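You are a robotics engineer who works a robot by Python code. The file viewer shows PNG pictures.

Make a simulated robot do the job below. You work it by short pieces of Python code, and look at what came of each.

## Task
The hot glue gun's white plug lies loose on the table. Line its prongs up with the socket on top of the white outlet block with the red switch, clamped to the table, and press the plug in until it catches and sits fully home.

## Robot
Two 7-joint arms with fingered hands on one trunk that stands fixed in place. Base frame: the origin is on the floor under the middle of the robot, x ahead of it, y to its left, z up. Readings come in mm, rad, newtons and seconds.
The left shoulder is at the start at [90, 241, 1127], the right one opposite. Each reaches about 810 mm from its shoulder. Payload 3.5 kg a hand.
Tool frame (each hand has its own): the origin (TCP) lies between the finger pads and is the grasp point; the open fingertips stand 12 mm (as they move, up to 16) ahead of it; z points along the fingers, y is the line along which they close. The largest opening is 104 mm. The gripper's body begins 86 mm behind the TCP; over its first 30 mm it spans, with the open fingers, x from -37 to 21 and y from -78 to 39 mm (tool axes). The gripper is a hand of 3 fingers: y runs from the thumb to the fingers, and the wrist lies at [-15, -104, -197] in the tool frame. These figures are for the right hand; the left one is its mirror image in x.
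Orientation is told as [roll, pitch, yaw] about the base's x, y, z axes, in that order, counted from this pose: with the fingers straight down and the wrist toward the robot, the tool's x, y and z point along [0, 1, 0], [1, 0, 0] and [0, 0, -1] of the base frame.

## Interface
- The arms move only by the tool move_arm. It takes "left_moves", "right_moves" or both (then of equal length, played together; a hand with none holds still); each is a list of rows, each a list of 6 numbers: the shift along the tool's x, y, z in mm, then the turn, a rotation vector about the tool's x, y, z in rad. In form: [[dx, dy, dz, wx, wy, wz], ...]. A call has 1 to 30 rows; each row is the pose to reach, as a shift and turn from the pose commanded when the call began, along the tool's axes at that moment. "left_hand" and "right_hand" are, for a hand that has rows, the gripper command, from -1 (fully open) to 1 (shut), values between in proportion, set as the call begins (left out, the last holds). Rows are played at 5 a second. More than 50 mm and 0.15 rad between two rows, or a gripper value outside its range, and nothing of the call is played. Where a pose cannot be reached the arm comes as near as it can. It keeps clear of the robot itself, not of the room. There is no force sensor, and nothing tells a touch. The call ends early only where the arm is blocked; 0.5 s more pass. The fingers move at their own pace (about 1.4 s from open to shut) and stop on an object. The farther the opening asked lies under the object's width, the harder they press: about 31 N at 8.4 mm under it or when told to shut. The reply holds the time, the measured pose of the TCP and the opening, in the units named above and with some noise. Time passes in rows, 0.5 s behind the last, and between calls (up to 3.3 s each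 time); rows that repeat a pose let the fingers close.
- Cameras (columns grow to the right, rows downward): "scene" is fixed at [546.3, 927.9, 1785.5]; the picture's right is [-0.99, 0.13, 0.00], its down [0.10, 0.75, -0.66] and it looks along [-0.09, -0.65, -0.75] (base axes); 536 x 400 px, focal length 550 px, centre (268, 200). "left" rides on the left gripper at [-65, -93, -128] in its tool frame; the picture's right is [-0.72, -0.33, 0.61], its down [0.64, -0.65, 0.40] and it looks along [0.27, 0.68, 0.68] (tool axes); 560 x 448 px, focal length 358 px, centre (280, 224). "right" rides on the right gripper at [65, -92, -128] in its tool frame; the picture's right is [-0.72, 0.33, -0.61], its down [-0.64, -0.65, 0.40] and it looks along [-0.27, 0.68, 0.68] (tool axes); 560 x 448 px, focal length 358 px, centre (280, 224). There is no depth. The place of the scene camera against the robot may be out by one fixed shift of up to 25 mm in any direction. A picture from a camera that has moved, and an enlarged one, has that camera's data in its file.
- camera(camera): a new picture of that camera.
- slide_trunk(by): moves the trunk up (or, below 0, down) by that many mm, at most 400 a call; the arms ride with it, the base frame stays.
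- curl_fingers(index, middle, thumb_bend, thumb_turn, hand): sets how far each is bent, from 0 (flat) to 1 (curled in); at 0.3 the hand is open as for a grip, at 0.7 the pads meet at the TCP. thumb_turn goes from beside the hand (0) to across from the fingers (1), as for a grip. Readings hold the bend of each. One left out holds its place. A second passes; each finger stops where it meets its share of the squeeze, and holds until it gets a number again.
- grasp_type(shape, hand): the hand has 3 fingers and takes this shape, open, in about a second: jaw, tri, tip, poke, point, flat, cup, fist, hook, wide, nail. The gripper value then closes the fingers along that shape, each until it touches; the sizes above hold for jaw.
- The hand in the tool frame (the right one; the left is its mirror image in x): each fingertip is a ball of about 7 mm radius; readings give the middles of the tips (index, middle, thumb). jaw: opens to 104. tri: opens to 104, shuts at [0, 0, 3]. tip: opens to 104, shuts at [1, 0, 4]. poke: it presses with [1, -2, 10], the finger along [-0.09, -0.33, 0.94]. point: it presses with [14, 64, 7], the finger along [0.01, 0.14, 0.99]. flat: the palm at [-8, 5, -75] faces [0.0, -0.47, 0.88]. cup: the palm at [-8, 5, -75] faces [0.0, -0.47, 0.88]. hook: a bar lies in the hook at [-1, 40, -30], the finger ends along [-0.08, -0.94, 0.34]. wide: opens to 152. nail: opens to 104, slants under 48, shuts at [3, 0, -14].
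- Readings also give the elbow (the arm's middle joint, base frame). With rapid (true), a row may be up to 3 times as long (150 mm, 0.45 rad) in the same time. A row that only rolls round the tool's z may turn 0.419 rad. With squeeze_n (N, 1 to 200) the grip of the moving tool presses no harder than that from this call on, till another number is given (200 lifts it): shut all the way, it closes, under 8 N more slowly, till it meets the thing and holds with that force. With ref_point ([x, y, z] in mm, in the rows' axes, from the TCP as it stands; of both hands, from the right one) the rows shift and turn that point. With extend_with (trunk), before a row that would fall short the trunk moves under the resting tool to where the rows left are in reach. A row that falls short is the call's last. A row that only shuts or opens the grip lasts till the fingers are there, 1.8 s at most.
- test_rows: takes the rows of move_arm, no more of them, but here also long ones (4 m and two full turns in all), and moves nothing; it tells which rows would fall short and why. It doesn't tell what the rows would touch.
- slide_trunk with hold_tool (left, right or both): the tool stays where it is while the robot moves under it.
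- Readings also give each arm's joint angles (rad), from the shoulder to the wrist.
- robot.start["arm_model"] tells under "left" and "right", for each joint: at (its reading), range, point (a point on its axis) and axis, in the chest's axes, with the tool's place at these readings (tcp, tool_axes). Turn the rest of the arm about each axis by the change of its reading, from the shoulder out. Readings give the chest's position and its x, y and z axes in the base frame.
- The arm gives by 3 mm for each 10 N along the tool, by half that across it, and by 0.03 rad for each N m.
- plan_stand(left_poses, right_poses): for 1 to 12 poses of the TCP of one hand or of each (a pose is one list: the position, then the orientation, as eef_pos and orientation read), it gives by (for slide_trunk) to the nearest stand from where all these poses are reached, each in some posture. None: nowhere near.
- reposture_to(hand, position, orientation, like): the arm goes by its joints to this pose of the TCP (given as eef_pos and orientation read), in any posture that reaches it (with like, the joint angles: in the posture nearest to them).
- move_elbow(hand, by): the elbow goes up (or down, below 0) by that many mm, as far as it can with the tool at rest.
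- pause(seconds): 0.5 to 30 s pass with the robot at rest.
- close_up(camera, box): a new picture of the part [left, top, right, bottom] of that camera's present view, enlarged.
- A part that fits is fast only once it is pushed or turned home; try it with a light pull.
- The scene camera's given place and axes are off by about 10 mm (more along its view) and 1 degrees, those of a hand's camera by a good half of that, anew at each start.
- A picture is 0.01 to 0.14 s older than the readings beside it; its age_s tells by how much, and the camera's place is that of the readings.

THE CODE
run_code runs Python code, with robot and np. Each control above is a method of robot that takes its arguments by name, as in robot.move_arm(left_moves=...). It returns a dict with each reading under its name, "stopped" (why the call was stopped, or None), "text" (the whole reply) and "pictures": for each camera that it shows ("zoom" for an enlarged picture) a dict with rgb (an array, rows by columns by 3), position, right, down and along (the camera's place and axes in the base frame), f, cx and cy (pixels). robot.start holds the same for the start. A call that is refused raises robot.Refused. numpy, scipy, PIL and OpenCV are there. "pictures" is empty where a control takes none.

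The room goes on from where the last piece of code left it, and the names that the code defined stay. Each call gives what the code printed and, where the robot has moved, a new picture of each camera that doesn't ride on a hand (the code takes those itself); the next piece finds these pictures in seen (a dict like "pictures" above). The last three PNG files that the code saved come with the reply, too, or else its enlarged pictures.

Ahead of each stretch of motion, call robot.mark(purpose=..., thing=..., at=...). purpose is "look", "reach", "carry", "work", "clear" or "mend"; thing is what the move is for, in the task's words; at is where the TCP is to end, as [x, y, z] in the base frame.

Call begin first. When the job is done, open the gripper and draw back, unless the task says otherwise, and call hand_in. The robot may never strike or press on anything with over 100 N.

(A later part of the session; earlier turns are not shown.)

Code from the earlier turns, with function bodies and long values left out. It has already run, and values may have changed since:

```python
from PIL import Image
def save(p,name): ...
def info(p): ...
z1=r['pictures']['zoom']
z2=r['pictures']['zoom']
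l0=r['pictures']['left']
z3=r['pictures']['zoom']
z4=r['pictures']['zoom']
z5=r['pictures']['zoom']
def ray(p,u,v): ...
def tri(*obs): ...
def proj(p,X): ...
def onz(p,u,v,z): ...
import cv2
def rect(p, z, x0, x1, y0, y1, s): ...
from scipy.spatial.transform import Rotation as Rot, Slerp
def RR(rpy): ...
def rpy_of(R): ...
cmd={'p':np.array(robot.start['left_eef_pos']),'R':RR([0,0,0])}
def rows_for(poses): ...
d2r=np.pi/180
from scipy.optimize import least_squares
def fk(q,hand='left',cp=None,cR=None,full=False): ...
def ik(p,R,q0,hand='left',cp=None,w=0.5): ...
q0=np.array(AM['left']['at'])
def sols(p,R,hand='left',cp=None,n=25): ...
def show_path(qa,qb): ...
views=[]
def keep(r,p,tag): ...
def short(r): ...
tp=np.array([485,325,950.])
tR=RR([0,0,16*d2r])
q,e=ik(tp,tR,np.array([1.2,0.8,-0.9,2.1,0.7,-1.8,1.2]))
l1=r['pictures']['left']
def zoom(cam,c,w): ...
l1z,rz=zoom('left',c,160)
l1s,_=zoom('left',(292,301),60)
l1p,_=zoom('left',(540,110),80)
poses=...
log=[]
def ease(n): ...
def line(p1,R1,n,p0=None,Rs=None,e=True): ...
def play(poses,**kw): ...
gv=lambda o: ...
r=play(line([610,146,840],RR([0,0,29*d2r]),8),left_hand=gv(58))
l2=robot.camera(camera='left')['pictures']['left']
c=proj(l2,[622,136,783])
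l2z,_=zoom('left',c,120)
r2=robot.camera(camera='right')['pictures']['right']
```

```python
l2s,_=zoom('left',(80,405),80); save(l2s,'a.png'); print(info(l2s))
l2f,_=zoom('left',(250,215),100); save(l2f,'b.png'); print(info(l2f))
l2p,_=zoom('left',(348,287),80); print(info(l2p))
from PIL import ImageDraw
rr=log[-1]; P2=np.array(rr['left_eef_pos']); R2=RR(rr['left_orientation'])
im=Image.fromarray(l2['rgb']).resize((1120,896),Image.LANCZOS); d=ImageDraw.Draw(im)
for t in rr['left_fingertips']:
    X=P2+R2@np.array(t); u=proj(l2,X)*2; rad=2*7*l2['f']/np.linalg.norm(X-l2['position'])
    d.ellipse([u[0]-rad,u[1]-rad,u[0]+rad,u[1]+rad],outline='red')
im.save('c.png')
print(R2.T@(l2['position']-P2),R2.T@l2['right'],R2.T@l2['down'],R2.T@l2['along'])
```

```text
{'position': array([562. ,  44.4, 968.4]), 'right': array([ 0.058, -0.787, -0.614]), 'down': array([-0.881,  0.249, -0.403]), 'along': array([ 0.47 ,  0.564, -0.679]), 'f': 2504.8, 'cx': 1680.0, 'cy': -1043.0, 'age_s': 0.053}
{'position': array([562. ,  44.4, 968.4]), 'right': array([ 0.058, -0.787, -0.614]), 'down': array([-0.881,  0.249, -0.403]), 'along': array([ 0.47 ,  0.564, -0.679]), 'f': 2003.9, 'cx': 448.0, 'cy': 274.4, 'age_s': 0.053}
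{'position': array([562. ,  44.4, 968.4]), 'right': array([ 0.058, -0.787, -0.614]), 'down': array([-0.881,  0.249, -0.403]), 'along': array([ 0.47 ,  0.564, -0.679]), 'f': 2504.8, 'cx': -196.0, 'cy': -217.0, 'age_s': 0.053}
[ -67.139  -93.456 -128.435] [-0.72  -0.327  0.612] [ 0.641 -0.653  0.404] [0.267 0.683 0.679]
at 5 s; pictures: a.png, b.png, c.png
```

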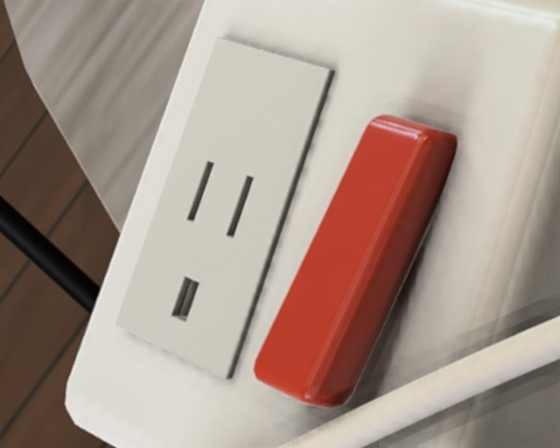

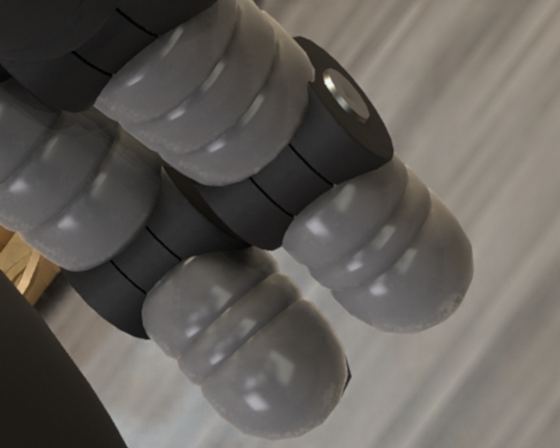

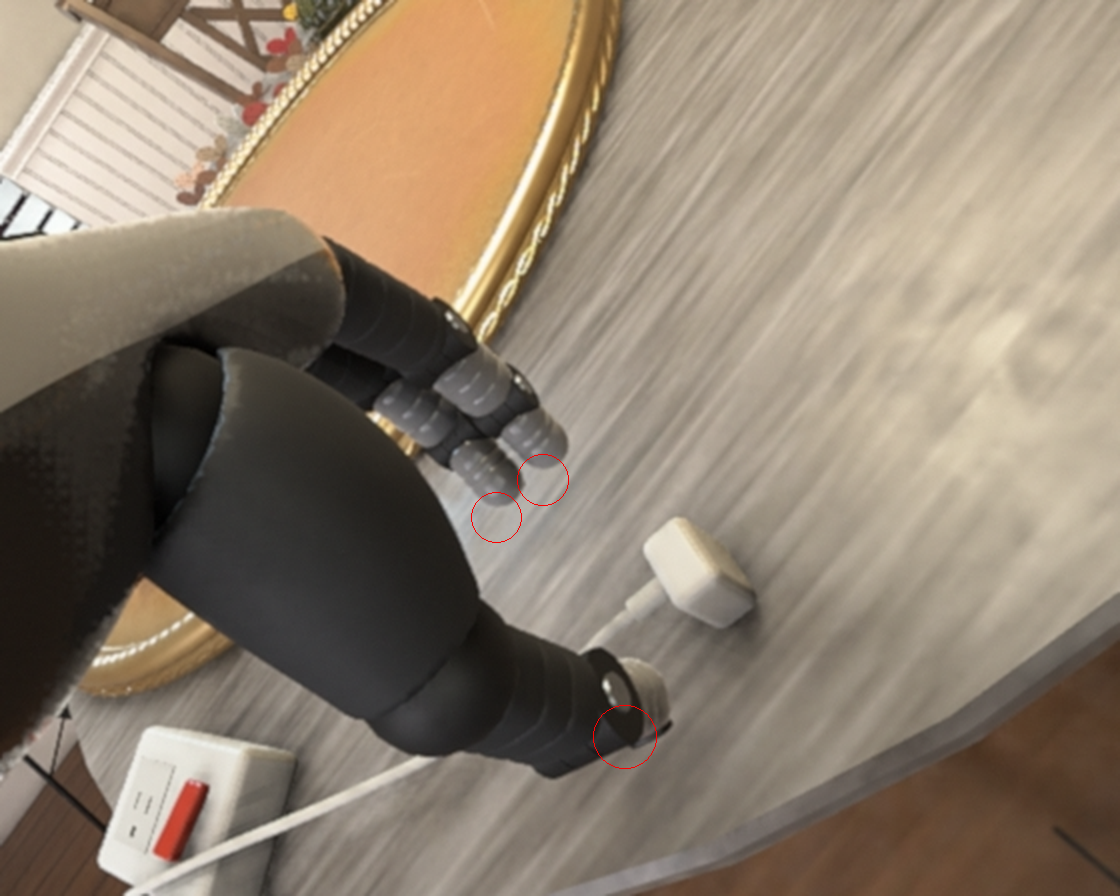

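```python
print(robot.camera(camera='left')['text'])
def grid(p,name,s=2,pts=None,step=50):
    im=Image.fromarray(np.asarray(p['rgb']).astype(np.uint8)); W,H=im.size; im=im.resize((W*s,H*s),Image.LANCZOS); d=ImageDraw.Draw(im)
    for x in range(0,W,step):
        d.line([x*s,0,x*s,8],fill='blue'); d.text((x*s+2,8),str(x),fill='blue')
    for y in range(0,H,step):
        d.line([0,y*s,8,y*s],fill='blue'); d.text((10,y*s),str(y),fill='blue')
    if pts is not None:
        for u in pts: d.ellipse([u[0]*s-1.5,u[1]*s-1.5,u[0]*s+1.5,u[1]*s+1.5],fill='red')
    im.save(name); return im
def snap(p,poly,rad=6,step=10,sig=1.2,skip=()):
    # edge points near a hand-drawn polyline
    g=cv2.GaussianBlur(np.asarray(p['rgb']).astype(np.float32),(0,0),sig)
    from scipy.ndimage import map_coordinates
    out=[]; poly=np.array(poly,float)
    for i in range(len(poly)-1):
        if i in skip: continue
        a,b=poly[i],poly[i+1]; L=np.linalg.norm(b-a); t=(b-a)/L; n=np.array([-t[1],t[0]])
        for s in np.arange(step/2,L,step):
            ks=np.arange(-rad,rad+.01,.25); acc=0
            for dt in (-2,0,2):
                q=a+t*(s+dt)+ks[:,None]*n
                acc=acc+np.stack([map_coordinates(g[...,c],[q[:,1]-.5,q[:,0]-.5],order=1,mode='nearest') for c in range(3)],1)
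            gr=np.linalg.norm(acc[4:]-acc[:-4],axis=1); k=np.argmax(gr)
            out.append(a+t*s+ks[k+2]*n)
    return np.array(out)
e2=snap(l2z,[(160,195),(108,100),(112,78),(175,25),(200,24),(285,82),(368,195),(368,220),(305,275),(280,278),(195,238),(170,212)])
e0=snap(z3,[(172,318),(152,235),(172,182),(190,167),(305,150),(322,158),(340,225),(342,265),(320,315),(305,322),(215,333)])
e5=snap(z5,[(228,152),(243,112),(262,102),(345,122),(355,135),(338,240),(308,305),(295,318),(208,303),(195,285),(210,205)])
a=grid(l2z,'a.png',2,e2); b=grid(z3,'b.png',2,e0); c=grid(z5,'c.png',2,e5)
```

```text
taken
at 5 s; pictures: a.png, b.png, c.png
```

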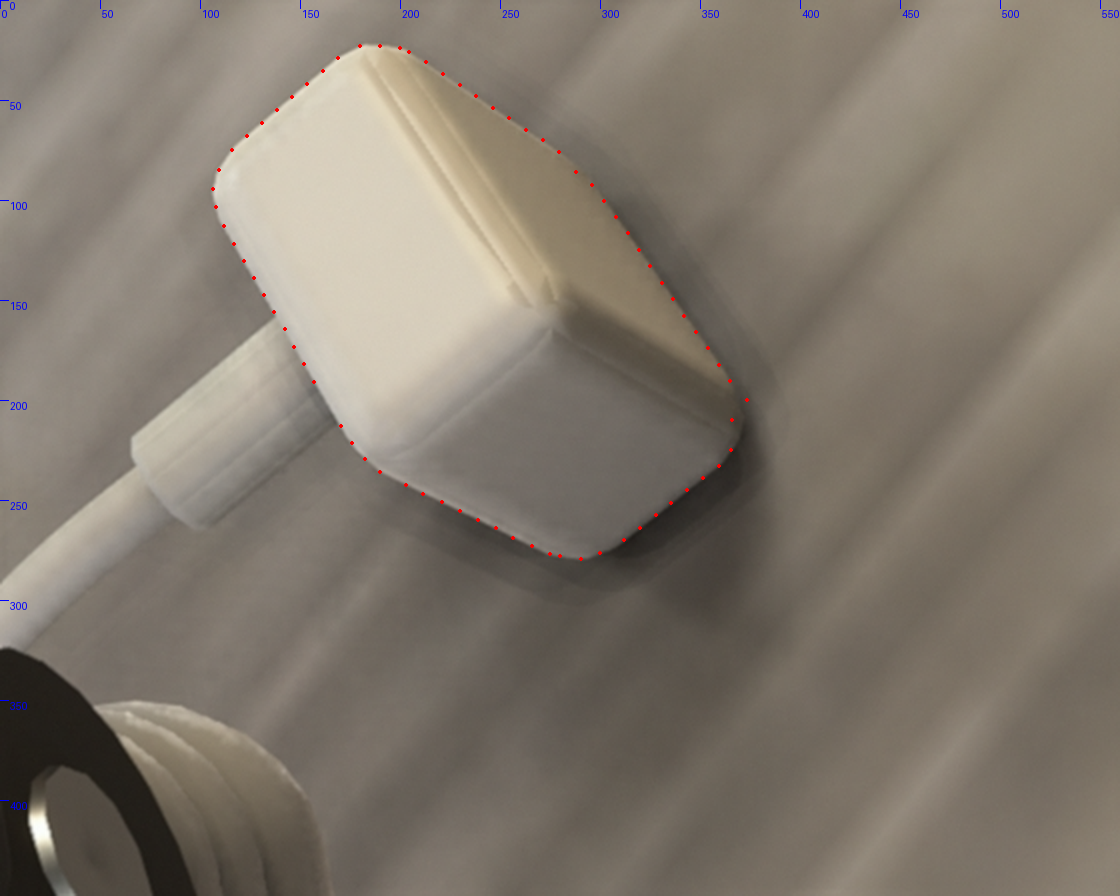

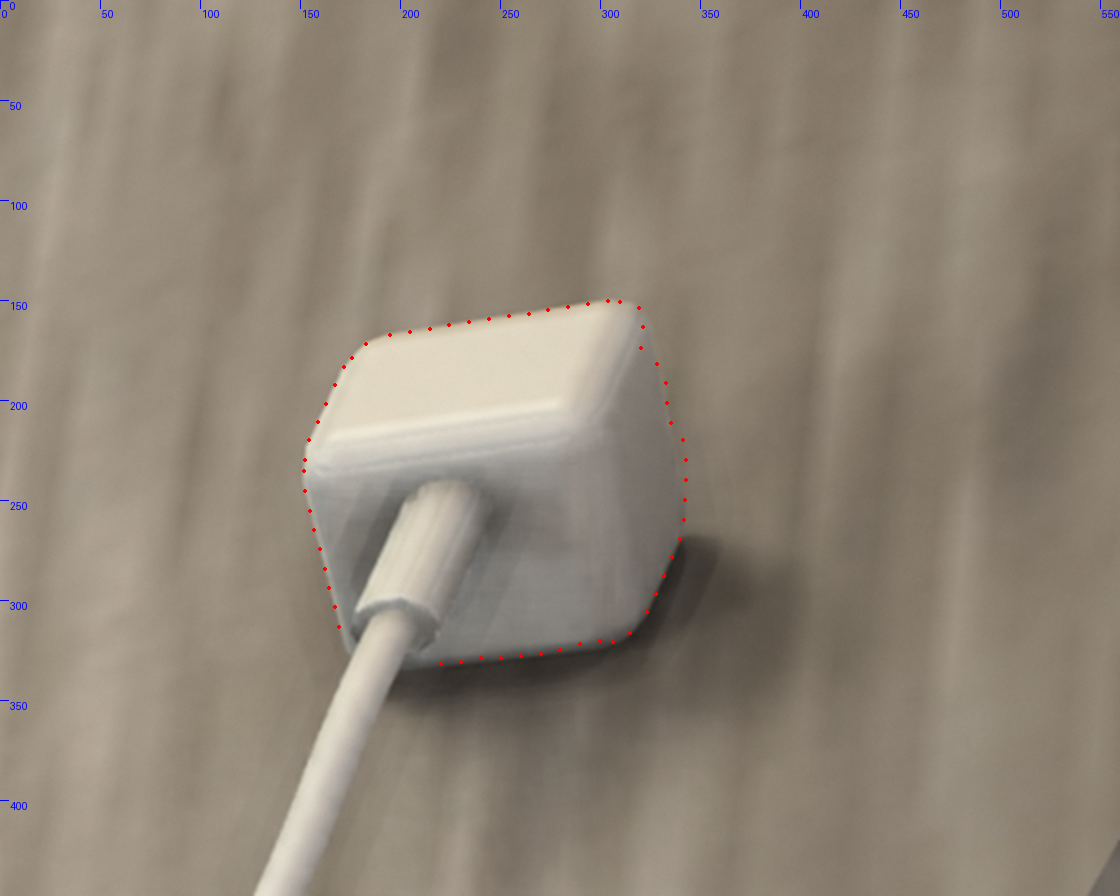

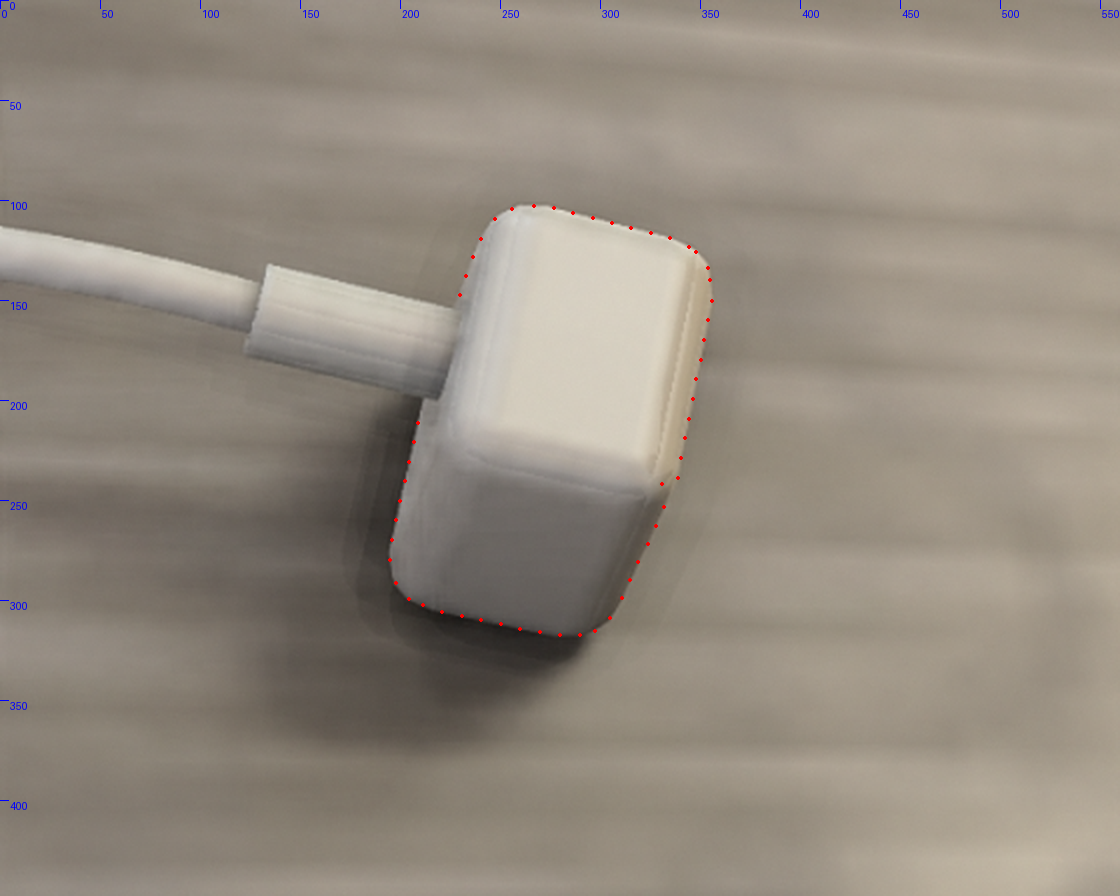

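```python
MOUNT_P=np.array([-65,-93,-128.])
def camR(p):
    M=np.array([p['right'],p['down'],p['along']]).T; U,_,Vt=np.linalg.svd(M); return U@Vt
MOUNT_R=RR([0,0.001,0]).T@camR(l0)
print(MOUNT_R, RR(robot.start['left_orientation']).T@(l0['position']-np.array(robot.start['left_eef_pos'])))
def adj(p,D,N=None):
    Rc=camR(p); pos=np.array(p['position'],float)
    if N is not None:
        Rc=Rot.from_rotvec(N[3:]).as_matrix()@Rc; pos=pos+N[:3]
    pos=pos+Rc@D[:3]; Rc=Rc@Rot.from_rotvec(D[3:6]).as_matrix()
    q=dict(p); q.update(position=pos,right=Rc[:,0],down=Rc[:,1],along=Rc[:,2]); return q
def projN(p,X):
    d=np.atleast_2d(X)-p['position']; z=d@p['along']
    return np.stack([p['cx']+p['f']*(d@p['right'])/z,p['cy']+p['f']*(d@p['down'])/z],1)
def raysN(p,U):
    U=np.atleast_2d(np.array(U,float))
    d=p['along']+np.outer((U[:,0]-p['cx'])/p['f'],p['right'])+np.outer((U[:,1]-p['cy'])/p['f'],p['down'])
    return d/np.linalg.norm(d,axis=1,keepdims=True)
Rz=lambda a: Rot.from_euler('z',a).as_matrix()
def sock_pts(S):
    x,y,z,a,w,hf,hn,s,g=S[:9]   # frame: u toward +x (away from ground hole), v along slots' spacing
    L=np.array([[hf,w,0],[hf,-w,0],[-hn,-w,0],[-hn,w,0],[0,s,0],[0,-s,0],[-g,0,0]])
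    return np.array([x,y,z])+L@Rz(a).T
SG=np.array([[i,j,k] for i in(-1,1) for j in(-1,1) for k in(-1,1)],float)
def sil_res(p,U,c,R,half,rad):
    # signed distance (mm) of rays from a rounded box's outline
    V=c+(SG*(half-rad))@R.T-p['position']; D=raysN(p,U); out=[]
    for d in D:
        e1=np.cross(d,[0.3,0.5,0.81]); e1/=np.linalg.norm(e1); e2_=np.cross(d,e1)
        Q=np.stack([V@e1,V@e2_],1)
        out.append(np.max(np.min(Q@DIRS.T,axis=0))-rad)
    return np.array(out)
from scipy.spatial import ConvexHull
def sil_res(p,U,c,R,half,rad):
    V=c+(SG*(half-rad))@R.T-p['position']; D=raysN(p,U)
    e1=np.cross(D,[0.3,0.5,0.81]); e1/=np.linalg.norm(e1,axis=1,keepdims=True); e2_=np.cross(D,e1)
    Q=np.stack([e1@V.T,e2_@V.T],2)  # n,8,2
    A=Q[:,EA];B=Q[:,EB]; AB=B-A
    t=np.clip(-(A*AB).sum(2)/((AB*AB).sum(2)+1e-9),0,1); C=A+t[...,None]*AB
    dist=np.linalg.norm(C,axis=2); k=dist.argmin(1); n=C[np.arange(len(D)),k]; n/=np.linalg.norm(n,axis=1,keepdims=True)+1e-12
    outside=(np.einsum('nij,nj->ni',Q,n).min(1)>-1e-6)
    return np.where(outside,dist.min(1),-dist.min(1))-rad
EA,EB=np.array([(i,j) for i in range(8) for j in range(i) if np.abs(SG[i]-SG[j]).sum()==2]).T
sock_obs=[('L',0,z4,[(90,226),(185,158),(233,237),(135,302),(141.5,241.5),(176.5,217),(175.5,256.5)]),
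 ('L',1,l1s,[(136,122),(396,40),(418,367),(144,436),(221.5,250.5),(317,223.5),(273.5,346)]),
 ('L',2,l2s,[(221,37),(331,70),(228,378),(116,323),(201,191),(240,206.5),(185.5,299)]),
 ('S',None,z2,[None]*4+[(237.7,251.7),(238.3,221.8),(268.3,236.6)])]
e1_=snap(z1,[(245,260),(228,265),(203,238),(194,188),(200,179),(252,148),(264,148),(287,175),(293,222)],rad=4)
plug_obs=[('L',0,z3,e0),('L',2,l2z,e2),('R',None,z5,e5),('S',None,z1,e1_)]
def nomcam(p): 
    q=dict(p); q.update(position=MOUNT_P,right=MOUNT_R[:,0],down=MOUNT_R[:,1],along=MOUNT_R[:,2]); return q
tip_obs=[(l2f,[-6.3,35.2,4.3],(407,267)),(l2f,[11.1,35.6,3.6],(276,366))]
def ba(wt=1.0,nv=3,verbose=True):
    x0=np.r_[np.zeros(18),555,421,800,-0.11,20,20,20,6.35,11.9, 620,137,783,0.5,12.5,8,14,2.5,np.zeros(6*nv)]
    def unpack(x): return dict(L=x[:6],R=x[6:12],S=x[12:18],sock=x[18:27],plug=x[27:35],N=x[35:].reshape(-1,6))
    def f(x,parts=False):
        u=unpack(x); res={}
        for c,v,p,U in sock_obs:
            q=adj(p,u[c],None if v is None else u['N'][v]); X=sock_pts(u['sock']); ii=[i for i,a in enumerate(U) if a is not None]
            res['sock%s%s'%(c,v)]=((projN(q,X[ii])-np.array([U[i] for i in ii]))/1.5).ravel()
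        pl=u['plug']
        for c,v,p,U in plug_obs:
            q=adj(p,u[c],None if v is None else u['N'][v])
            res['plug%s%s'%(c,v)]=sil_res(q,U,pl[:3],Rz(pl[3]),pl[4:7],pl[7])/(0.5 if c!='S' else 1)
        res['tips']=np.concatenate([(projN(adj(nomcam(p),u['L']),np.array(X))[0]-U)/(p['f']/190)*wt for p,X,U in tip_obs])
        res['prior']=np.r_[u['L'][:3]/6,u['L'][3:]/.01,u['R'][:3]/6,u['R'][3:]/.01,u['S'][:3]/15,u['S'][3:]/.017,(u['N'][:,:3]/.5).ravel(),(u['N'][:,3:]/.002).ravel()]
        return res if parts else np.concatenate(list(res.values()))
    s=least_squares(f,x0,loss='soft_l1',x_scale='jac'); u=unpack(s.x)
    sd=unpack(np.sqrt(np.diag(np.linalg.inv(s.jac.T@s.jac))))
    if verbose:
        for k in u: print(k,u[k], '' if k=='N' else sd[k])
        print({k:round(float(np.sqrt((v**2).mean())),2) for k,v in f(s.x,True).items()})
    return u
u=ba(1e-3); print(); u=ba(1.0)
```

```text
[[-0.72   0.64   0.269]
 [-0.324 -0.652  0.685]
 [ 0.614  0.406  0.677]] [ -63.1    -91.728 -127.608]
L [ 2.288  2.099  0.197 -0.003 -0.008 -0.005] [5.076 4.702 4.187 0.005 0.004 0.004]
R [-1.877 -6.73  -1.572  0.01   0.012 -0.013] [4.266 6.998 4.394 0.012 0.001 0.01 ]
S [-3.61  -2.46  -1.888  0.    -0.008 -0.003] [10.985 11.037  7.181  0.009  0.009  0.009]
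sock [556.405 424.529 794.7    -0.108  17.837  17.848  17.845   6.385  11.926] [3.821 3.592 5.557 0.006 0.132 0.152 0.151 0.134 0.155]
plug [629.788 142.148 779.795   0.564  12.032   7.719  12.943  -0.426] [4.094 4.191 5.437 0.009 0.11  0.085 0.142 0.105]
N [[-0.097  0.082  0.034  0.     0.     0.   ]
 [ 0.446 -0.178  0.033 -0.001 -0.002 -0.002]
 [-0.289  0.057 -0.084  0.     0.001  0.002]] 
{'sockL0': 0.55, 'sockL1': 0.41, 'sockL2': 0.79, 'sockSNone': 0.13, 'plugL0': 0.43, 'plugL2': 0.4, 'plugRNone': 0.49, 'plugSNone': 0.27, 'tips': 0.0, 'prior': 0.57}

L [ 2.336  8.602 -0.173 -0.    -0.005 -0.003] [1.072 1.217 4.245 0.004 0.004 0.004]
R [-4.453 -4.376 -2.957  0.007  0.008 -0.013] [4.736 5.021 4.528 0.01  0.009 0.01 ]
S [-3.072 -0.789 -4.53  -0.    -0.003 -0.002] [10.676 10.937  6.908  0.009  0.008  0.008]
sock [552.029 426.543 791.484  -0.112  17.852  17.884  17.881   6.392  11.951] [2.315 1.976 2.58  0.005 0.127 0.143 0.143 0.133 0.152]
plug [624.547 143.342 776.742   0.561  12.066   7.755  12.977  -0.402] [2.112 2.536 2.748 0.009 0.102 0.084 0.137 0.103]
N [[-0.131  0.04   0.034  0.     0.001 -0.   ]
 [ 0.476 -0.174  0.038 -0.001 -0.002 -0.002]
 [-0.241  0.086 -0.084  0.001  0.001  0.002]] 
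{'sockL0': 0.55, 'sockL1': 0.4, 'sockL2': 0.79, 'sockSNone': 0.11, 'plugL0': 0.45, 'plugL2': 0.41, 'plugRNone': 0.49, 'plugSNone': 0.27, 'tips': 0.29, 'prior': 0.59}
at 5 s; pictures: none, as the robot has not moved
```

```python
def sil_res(p,U,c,R,half,rad):
    V=c+(SG*(half-rad))@R.T-p['position']; D=raysN(p,U)
    e1=np.cross(D,[0.3,0.5,0.81]); e1/=np.linalg.norm(e1,axis=1,keepdims=True); e2_=np.cross(D,e1)
    Q=np.stack([e1@V.T,e2_@V.T],2)
    ax=np.stack([e1@R,e2_@R],2); nn=np.stack([-ax[...,1],ax[...,0]],2)
    C=np.concatenate([nn,-nn,Q],1); C/=np.linalg.norm(C,axis=2,keepdims=True)+1e-12
    return np.einsum('nij,nkj->nki',Q,C).min(2).max(1)-rad
def tool_from(p):
    R=camR(p)@MOUNT_R.T; return p['position']-R@MOUNT_P,R
MOUNT_R=RR([0,0,0]).T@camR(l0)
for p in (l0,l1,l2):
    P,R=tool_from(p); print(P,rpy_of(R))
for rr in (robot.start,log[-1]): 
    P,R=fk(np.array(rr['left_joint angles']),cp=np.array(rr['chest position']),cR=np.array(rr['chest axes']).T); print('fk',P,rpy_of(R))
u=ba(1.0)
pl=u['plug']; P,R=tool_from(l2); print('plug in tool',R.T@(pl[:3]-P))
zs2,_=zoom('scene',(192,215),100); 
X=np.array([P+R@np.array(t) for t in log[-1]['left_fingertips']])
grid(zs2,'a.png',2,projN(adj(zs2,u['S']),X))
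```

```text
[ 330.1  463.  1068.8] [0. 0. 0.]
[484.365 325.841 950.369] [0.    0.006 0.278]
[612.093 146.036 840.264] [0.001 0.003 0.5  ]
fk [ 329.889  460.887 1068.56 ] [ 0.  0. -0.]
fk [611.521 146.075 840.066] [ 0.002 -0.     0.501]
L [ 1.92   8.089  1.362 -0.003 -0.004 -0.004] [1.079 1.228 4.093 0.004 0.004 0.004]
R [ 0.763 -2.331 -3.14   0.004 -0.004  0.002] [4.056 4.275 4.243 0.009 0.008 0.008]
S [-1.474 -0.885 -3.124 -0.002 -0.005 -0.003] [10.628 10.863  6.709  0.009  0.008  0.008]
sock [552.502 427.482 790.176  -0.111  17.849  17.887  17.889   6.391  11.955] [2.239 1.918 2.551 0.005 0.124 0.142 0.14  0.133 0.151]
plug [625.583 144.615 775.355   0.542  13.198   8.508  14.841   4.322] [2.039 2.445 2.663 0.01  0.157 0.106 0.219 0.4  ]
N [[-0.133  0.068 -0.022  0.     0.001  0.   ]
 [ 0.409 -0.157  0.025 -0.001 -0.002 -0.002]
 [-0.203  0.071 -0.029  0.     0.001  0.002]] 
{'sockL0': 0.55, 'sockL1': 0.38, 'sockL2': 0.8, 'sockSNone': 0.11, 'plugL0': 0.47, 'plugL2': 0.21, 'plugRNone': 0.26, 'plugSNone': 0.09, 'tips': 0.3, 'prior': 0.45}
plug in tool [-7.81  11.322 64.869]
at 5 s; pictures: a.png
```

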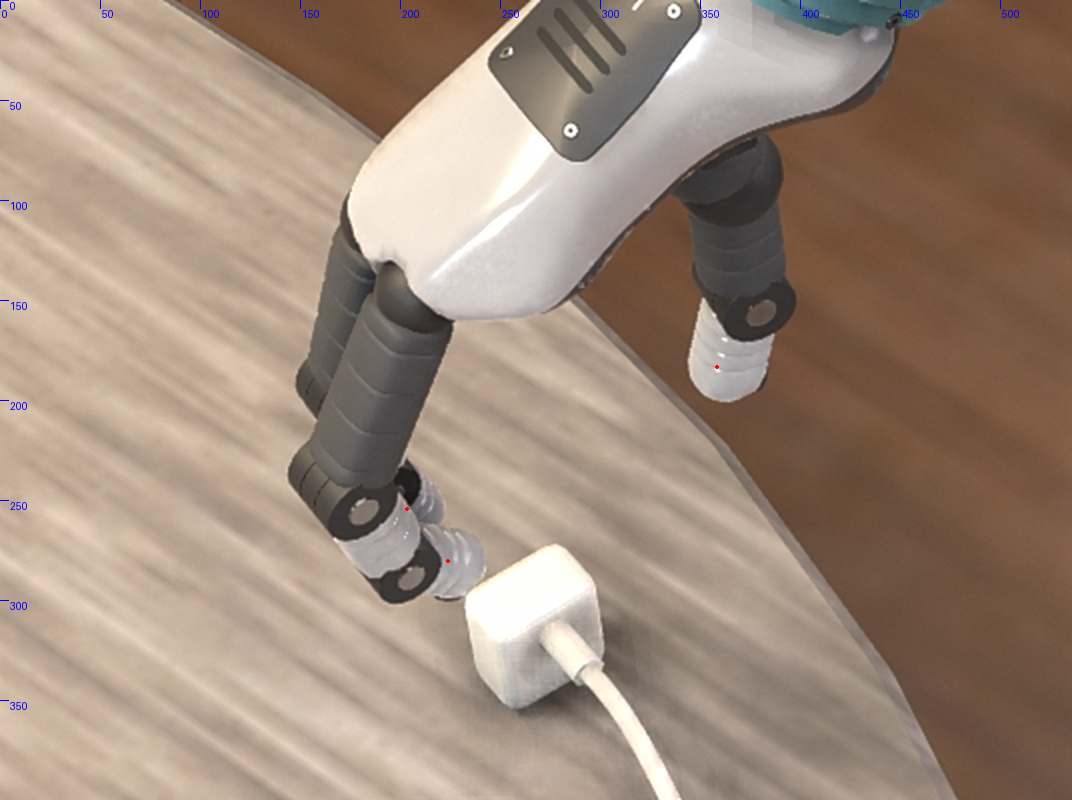

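```python
scene_tip_obs=[(zs2,X[2],(364,182)),(zs2,X[1],(226,282))]
def ba(wt=1.0,nv=3,verbose=True,x_init=None):
    x0=np.r_[np.zeros(18),552,427,790,-0.11,18,18,18,6.35,11.9, 625,144,775,0.54,13,8.5,15,4,np.zeros(6*nv)]
    def unpack(x): return dict(L=x[:6],R=x[6:12],S=x[12:18],sock=x[18:27],plug=x[27:35],N=x[35:].reshape(-1,6))
    def f(x,parts=False):
        u=unpack(x); res={}
        for c,v,p,U in sock_obs:
            q=adj(p,u[c],None if v is None else u['N'][v]); X=sock_pts(u['sock']); ii=[i for i,a in enumerate(U) if a is not None]
            res['sock%s%s'%(c,v)]=((projN(q,X[ii])-np.array([U[i] for i in ii]))/1.5).ravel()
        pl=u['plug']
        for c,v,p,U in plug_obs:
            q=adj(p,u[c],None if v is None else u['N'][v])
            res['plug%s%s'%(c,v)]=sil_res(q,U,pl[:3],Rz(pl[3]),pl[4:7],pl[7])/(0.4 if c!='S' else .6)
        res['tips']=np.concatenate([(projN(adj(nomcam(p),u['L']),np.array(X))[0]-U)/(p['f']/190)*wt for p,X,U in tip_obs])
        res['stips']=np.concatenate([(projN(adj(p,u['S']),np.array(X))[0]-U)/(p['f']/1200)/1.2 for p,X,U in scene_tip_obs])
        res['prior']=np.r_[u['L'][:3]/6,u['L'][3:]/.01,u['R'][:3]/6,u['R'][3:]/.01,u['S'][:3]/15,u['S'][3:]/.017,(u['N'][:,:3]/.8).ravel(),(u['N'][:,3:]/.003).ravel()]
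        return res if parts else np.concatenate(list(res.values()))
    s=least_squares(f,x0,loss='soft_l1',x_scale='jac'); u=unpack(s.x)
    sd=unpack(np.sqrt(np.diag(np.linalg.inv(s.jac.T@s.jac))))
    if verbose:
        for k in u: print(k,u[k], '' if k=='N' else sd[k])
        print({k:round(float(np.sqrt((v**2).mean())),2) for k,v in f(s.x,True).items()})
    return u
u=ba(); pl=u['plug']
P,R=tool_from(adj(l2,np.zeros(6),u['N'][2])); print('plug in tool',R.T@(pl[:3]-P), 'tool',P,rpy_of(R))
off=P-cmd['p']; yaw_off=rpy_of(R)[2]-rpy_of(cmd['R'])[2]; print(off,yaw_off)
Rg=RR([0,0,pl[3]]); pg=pl[:3]-Rg@np.array([2.4,-0.3,7.5]); print('grasp',pg)
pgc=pg-off*np.array([.7,.7,0])
p0=cmd['p'].copy(); poses=[]
for (pp,Rr),s in zip(line(pgc,Rg,6),ease(6)):
    sl=min(1,s/0.65); poses.append((np.r_[p0[:2]+(pgc-p0)[:2]*(1-(1-sl)**2),pp[2]],Rr))
robot.mark(purpose='reach',thing="hot glue gun's white plug",at=[float(x) for x in pg])
r=play(poses,left_hand=gv(42))
l3=robot.camera(camera='left')['pictures']['left']; save(l3,'a.png'); print(tool_from(l3)[0],rpy_of(tool_from(l3)[1]))
l3z,_=zoom('left',(285,280),160); save(l3z,'b.png')
zs3,_=zoom('scene',(192,232),60); save(zs3,'c.png')
```

```text
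L [ 2.017  7.865  2.388 -0.002 -0.005 -0.004] [1.121 1.18  1.801 0.005 0.004 0.004]
R [ 0.546 -2.614 -2.202  0.005 -0.003  0.002] [3.24  4.292 3.248 0.009 0.007 0.008]
S [-3.972 -1.81  -3.359 -0.003 -0.004 -0.003] [9.324 9.783 5.667 0.008 0.007 0.007]
sock [553.603 427.538 790.066  -0.111  17.833  17.868  17.868   6.386  11.943] [1.505 0.957 1.679 0.006 0.133 0.144 0.142 0.134 0.152]
plug [626.47  144.894 775.339   0.542  13.168   8.495  14.823   4.303] [0.957 1.055 1.318 0.009 0.129 0.09  0.18  0.323]
N [[-0.14   0.029 -0.043  0.     0.001  0.   ]
 [ 0.616 -0.195  0.034 -0.001 -0.002 -0.002]
 [-0.054  0.009  0.046  0.     0.     0.002]] 
{'sockL0': 0.55, 'sockL1': 0.38, 'sockL2': 0.79, 'sockSNone': 0.11, 'plugL0': 0.58, 'plugL2': 0.27, 'plugRNone': 0.32, 'plugSNone': 0.13, 'tips': 0.45, 'stips': 0.65, 'prior': 0.39}
plug in tool [-8.285 12.348 64.967] tool [611.854 146.187 840.35 ] [0.002 0.002 0.502]
[1.854 0.187 0.35 ] -0.004562635930714931
grasp [627.966 142.993 782.839]
stopped None t 6.8 pos [627.1, 143.0, 781.6] ori [0.0, -0.001, 0.543] open 40.5 tips [[-6.5, 28.3, 4.0], [11.2, 27.0, 4.1], [-0.5, -28.8, 3.1]] bend [0.54, 0.54, 0.54, 1.0] q [1.157, 0.302, -1.11, 1.377, 0.311, -1.58, 1.412] chest [71.0, -0.7, 1130.1]
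cmd [626.668 142.862 782.839] [0.    0.    0.542]
[626.778 142.448 782.295] [0.002 0.    0.542]
at 7 s; pictures: scene, a.png, b.png, c.png
```

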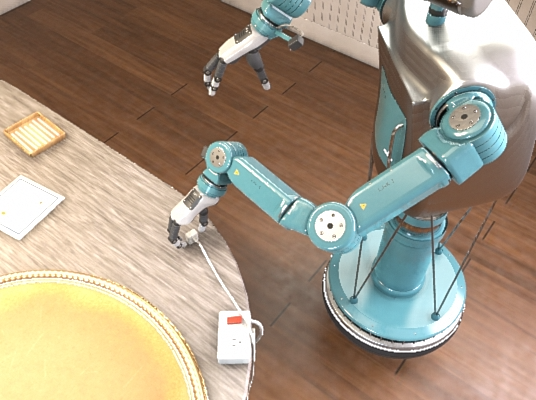

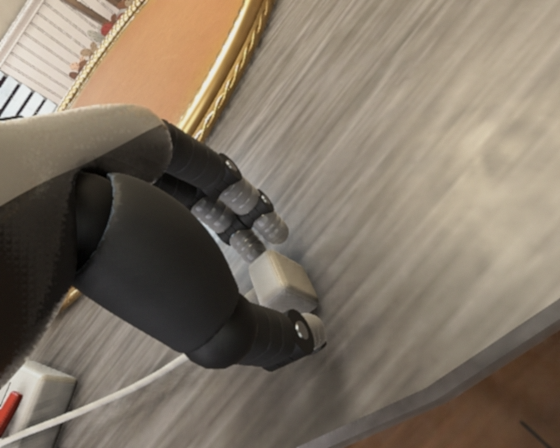

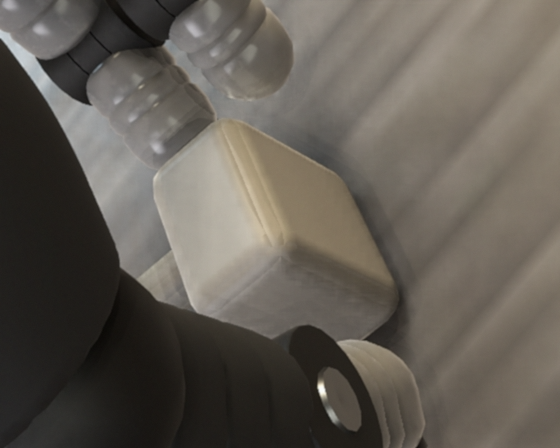

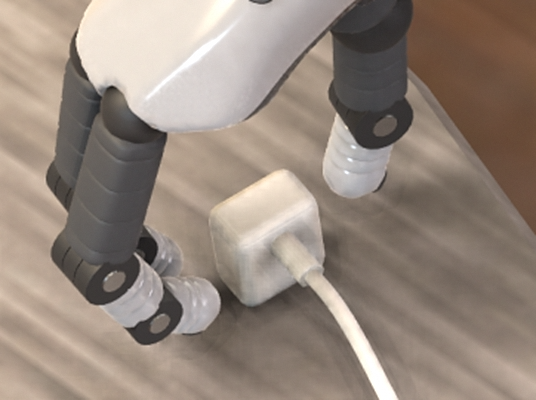

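```python
e3=snap(l3z,[(190,300),(153,182),(160,168),(215,122),(238,122),(338,176),(398,290),(395,310),(366,338)],rad=5)
plug_obs.append(('L',3,l3z,e3))
P3,R3=tool_from(l3); tips3=np.array([[-6.3,27.9,4.0],[11.2,27.5,4.1],[0,-28.6,3.1]])
X3=P3+tips3@R3.T
scene_tip_obs+= [(zs3,X3[2],(352,170)),(zs3,X3[1],(195,306))]
tip_obs.append((l3z,tips3[0],(246,53)))
u=ba(nv=4); pl=u['plug']
P,R=tool_from(adj(l3,np.zeros(6),u['N'][3])); print('plug in tool',R.T@(pl[:3]-P), 'tool',P,rpy_of(R))
def outline(p,c,R,half,rad):
    g=np.random.default_rng(1).normal(size=(400,3)); g/=np.linalg.norm(g,axis=1,keepdims=True)
    X=c+(((SG*(half-rad))[:,None]+rad*g).reshape(-1,3))@R.T; U=projN(p,X); return U[ConvexHull(U).vertices]
q=adj(l3z,u['L'],u['N'][3]); grid(l3z,'a.png',2,np.vstack([e3,projN(q,X3)]))
q=adj(zs3,u['S']); grid(zs3,'b.png',2,np.vstack([outline(q,pl[:3],Rz(pl[3]),pl[4:7],pl[7]),projN(q,X3)]))
```

```text
L [ 2.196  7.963  2.681 -0.002 -0.004 -0.003] [1.015 1.029 1.391 0.004 0.004 0.004]
R [ 0.255 -2.312 -1.994  0.005 -0.004  0.003] [3.175 4.195 3.205 0.009 0.007 0.008]
S [-7.183 -0.664 -2.056 -0.002 -0.001 -0.004] [9.256 9.223 5.4   0.007 0.007 0.007]
sock [553.258 427.129 790.441  -0.112  17.8    17.829  17.831   6.373  11.917] [1.322 0.804 1.442 0.005 0.124 0.139 0.135 0.132 0.15 ]
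plug [625.699 144.873 775.714   0.541  13.122   8.488  14.787   4.275] [0.655 0.77  0.947 0.008 0.118 0.083 0.166 0.299]
N [[-0.092 -0.026 -0.012 -0.     0.     0.   ]
 [ 0.544 -0.211  0.07  -0.001 -0.002 -0.002]
 [-0.546  0.191  0.275  0.001  0.001  0.002]
 [ 0.559 -0.121 -0.269 -0.     0.    -0.001]] 
{'sockL0': 0.55, 'sockL1': 0.38, 'sockL2': 0.8, 'sockSNone': 0.1, 'plugL0': 0.58, 'plugL2': 0.26, 'plugRNone': 0.32, 'plugSNone': 0.13, 'plugL3': 0.4, 'tips': 0.46, 'stips': 0.61, 'prior': 0.4}
plug in tool [ 3.064 -0.118  6.313] tool [627.389 142.297 782.021] [0.002 0.001 0.541]
at 7 s; pictures: a.png, b.png
```

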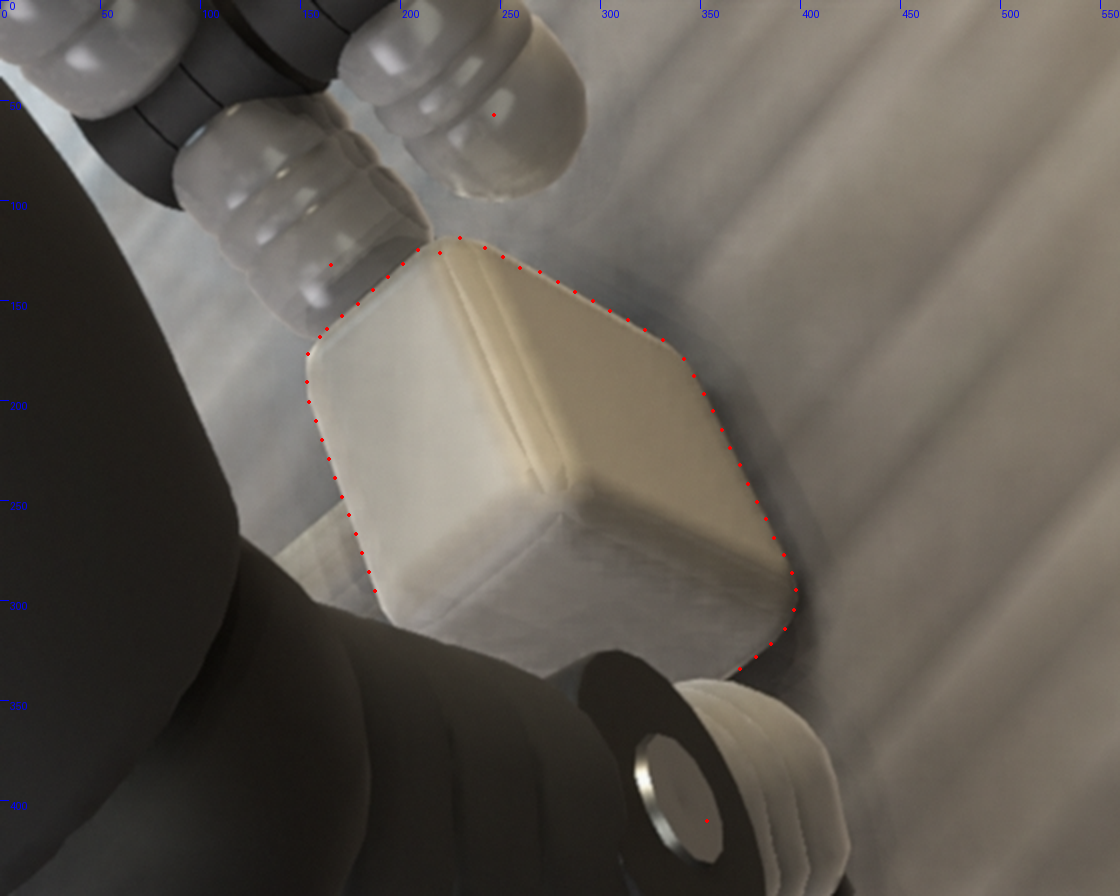

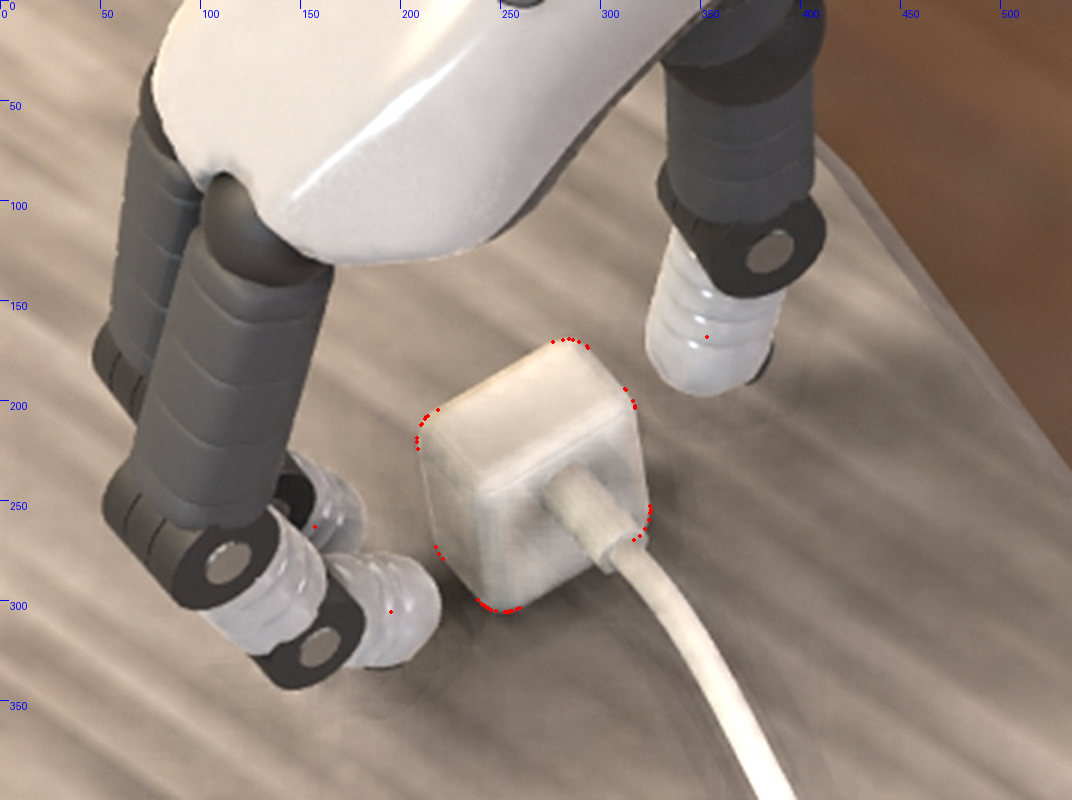

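```python
pc=cmd['p']+cmd['R']@np.array([0.6,0,0])
r=play([(pc,cmd['R'])]*3,left_hand=1.0)
l4=robot.camera(camera='left')['pictures']['left']; print(tool_from(l4)[0],rpy_of(tool_from(l4)[1]))
l4z,_=zoom('left',(285,280),160); save(l4z,'b.png')
zs4,_=zoom('scene',(192,232),60); save(zs4,'c.png')
```

```text
stopped None t 8.6 pos [625.5, 142.7, 782.2] ori [0.0, -0.003, 0.545] open 15.8 tips [[-6.7, 6.7, 1.2], [12.0, 21.2, 5.0], [-0.1, -11.9, 0.9]] bend [0.71, 0.59, 0.64, 1.0] q [1.155, 0.305, -1.11, 1.384, 0.311, -1.583, 1.412] chest [70.9, -0.7, 1130.1]
cmd [626.358 143.376 782.839] [0.    0.    0.542]
[626.077 143.459 782.559] [0.003 0.    0.545]
at 9 s; pictures: scene, b.png, c.png
```

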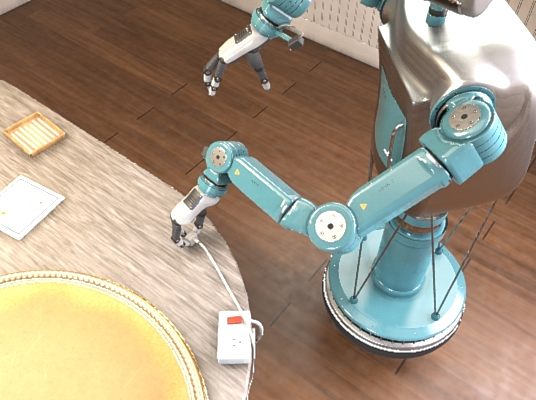

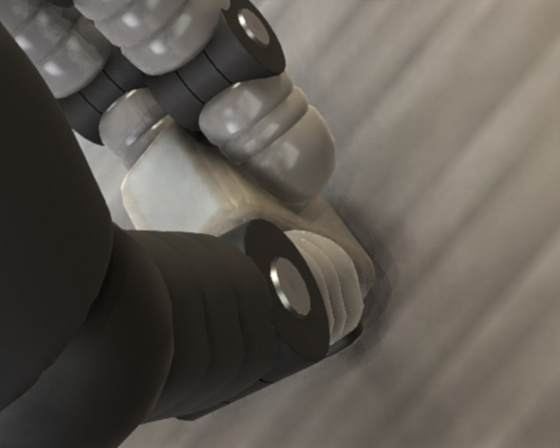

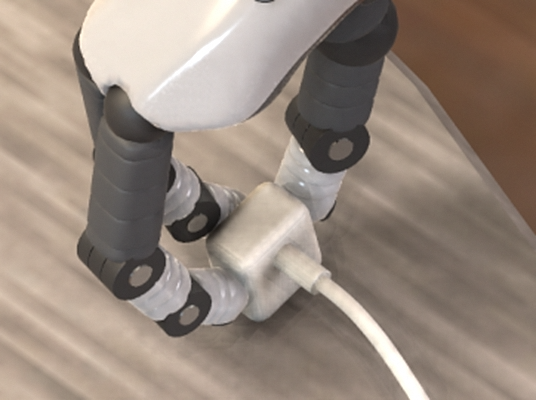

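```python
grid(l4z,'a.png',2); grid(zs4,'b.png',2)
zr4,_=zoom('right',(60,195),80); save(zr4,'c.png')
```

```text
at 9 s; pictures: a.png, b.png, c.png
```

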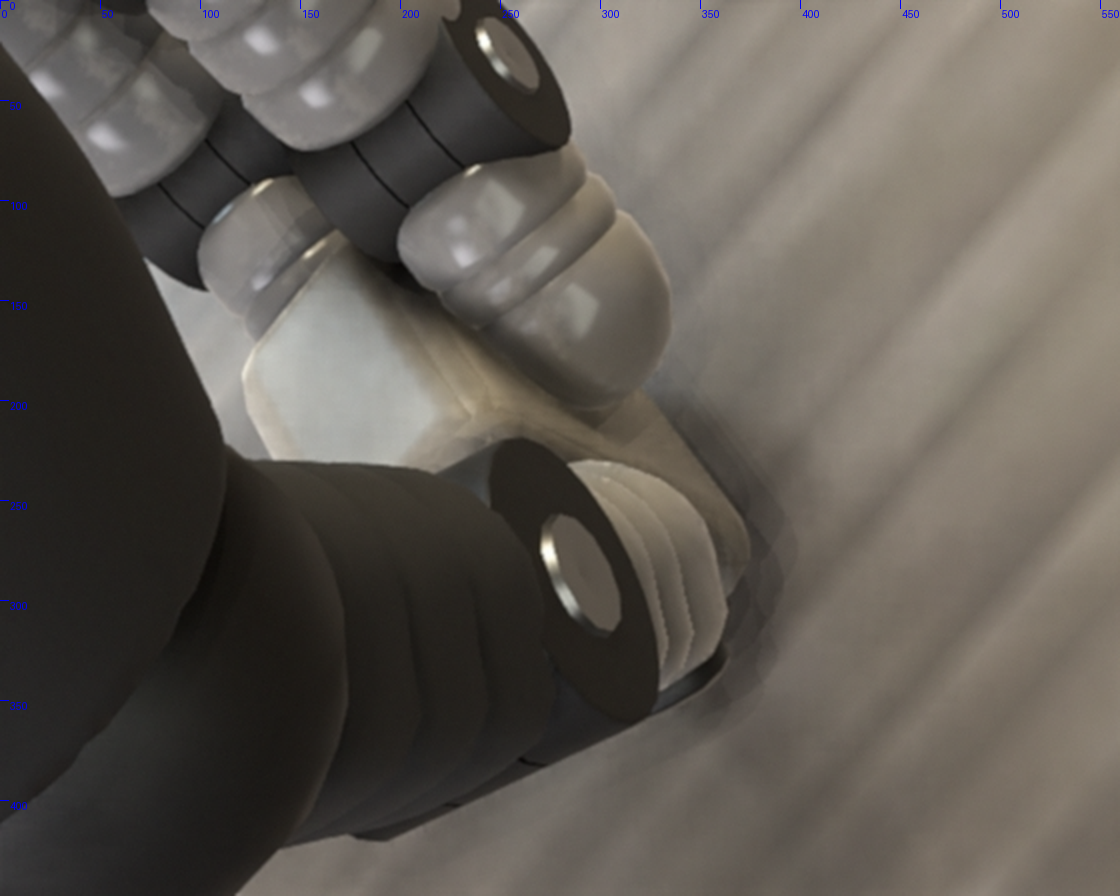

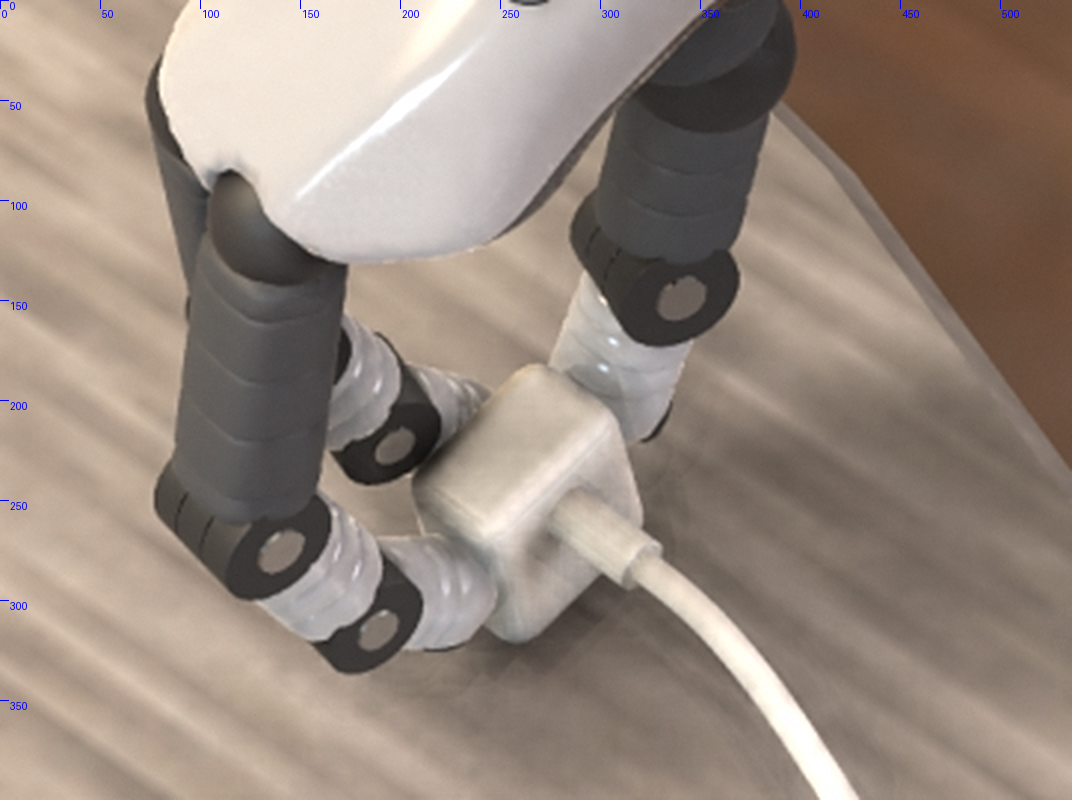

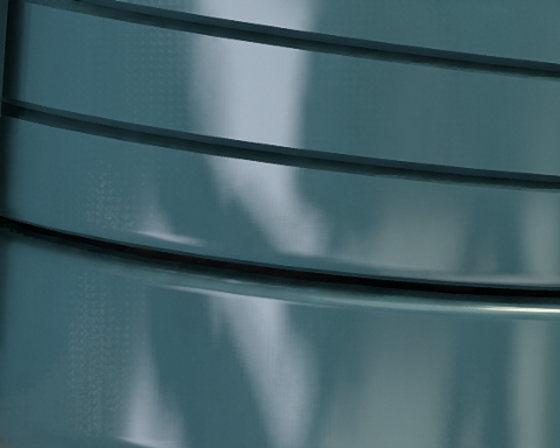

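```python
HALF=pl[4:7].copy(); RAD=pl[7]
e4=np.vstack([snap(l4z,[(137,228),(121,190),(126,176),(168,120)],rad=4),snap(l4z,[(325,198),(372,258),(375,278),(365,296)],rad=4),snap(l4z,[(178,122),(195,137)],rad=4)])
es4=np.vstack([snap(zs4,[(212,262),(207,240),(255,187),(270,182),(305,205),(316,230),(321,258)],rad=3,step=7),snap(zs4,[(304,284),(268,319),(255,320),(246,310)],rad=3,step=7)])
def fit_plug(obs,c0,R0_,prior=None):
    def f(x):
        R=Rot.from_rotvec(x[3:]).as_matrix()@R0_
        r=[sil_res(q,U,x[:3],R,HALF,RAD)/s for q,U,s in obs]
        if prior is not None: r.append(prior(x))
        return np.concatenate(r)
    s=least_squares(f,np.r_[c0,0,0,0],loss='soft_l1',x_scale=[1,1,1,.05,.05,.05])
    sd=np.sqrt(np.diag(np.linalg.pinv(s.jac.T@s.jac)))
    return s.x[:3],Rot.from_rotvec(s.x[3:]).as_matrix()@R0_,np.sqrt((s.fun**2).mean()),sd
q4=adj(l4z,u['L'],u['N'][3]*0.5); qs4=adj(zs4,u['S'])
c4,Rp4,rms,sd=fit_plug([(q4,e4,.3),(qs4,es4,.4)],pl[:3],Rz(pl[3]+.3))
print(c4,Rot.from_matrix(Rp4).as_euler('xyz')/d2r,rms,sd)
P4,R4=tool_from(adj(l4,np.zeros(6),u['N'][3]*.5)); print('in tool',R4.T@(c4-P4))
for t in log[-1]['left_fingertips']:
    L=Rp4.T@(P4+R4@np.array(t)-c4); dd=np.abs(L)-(HALF-RAD); print('tip in plug frame',L,'gap',np.linalg.norm(np.maximum(dd,0))-RAD-7)
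grid(l4z,'a.png',2,np.vstack([e4,outline(q4,c4,Rp4,HALF,RAD)])); grid(zs4,'b.png',2,np.vstack([es4,outline(qs4,c4,Rp4,HALF,RAD)]))
```

```text
[626.444 150.534 777.099] [-2.27   8.195 43.981] 1.4536208111823838 [0.097 0.097 0.124 0.018 0.012 0.015]
in tool [6.071 3.757 5.338]
tip in plug frame [ -0.544 -13.267   3.546] gap -2.221134441790121
tip in plug frame [18.086  1.801  3.033] gap -2.0358656317425217
tip in plug frame [-17.097  -2.641   1.905] gap -3.024676345019473
at 9 s; pictures: a.png, b.png
```

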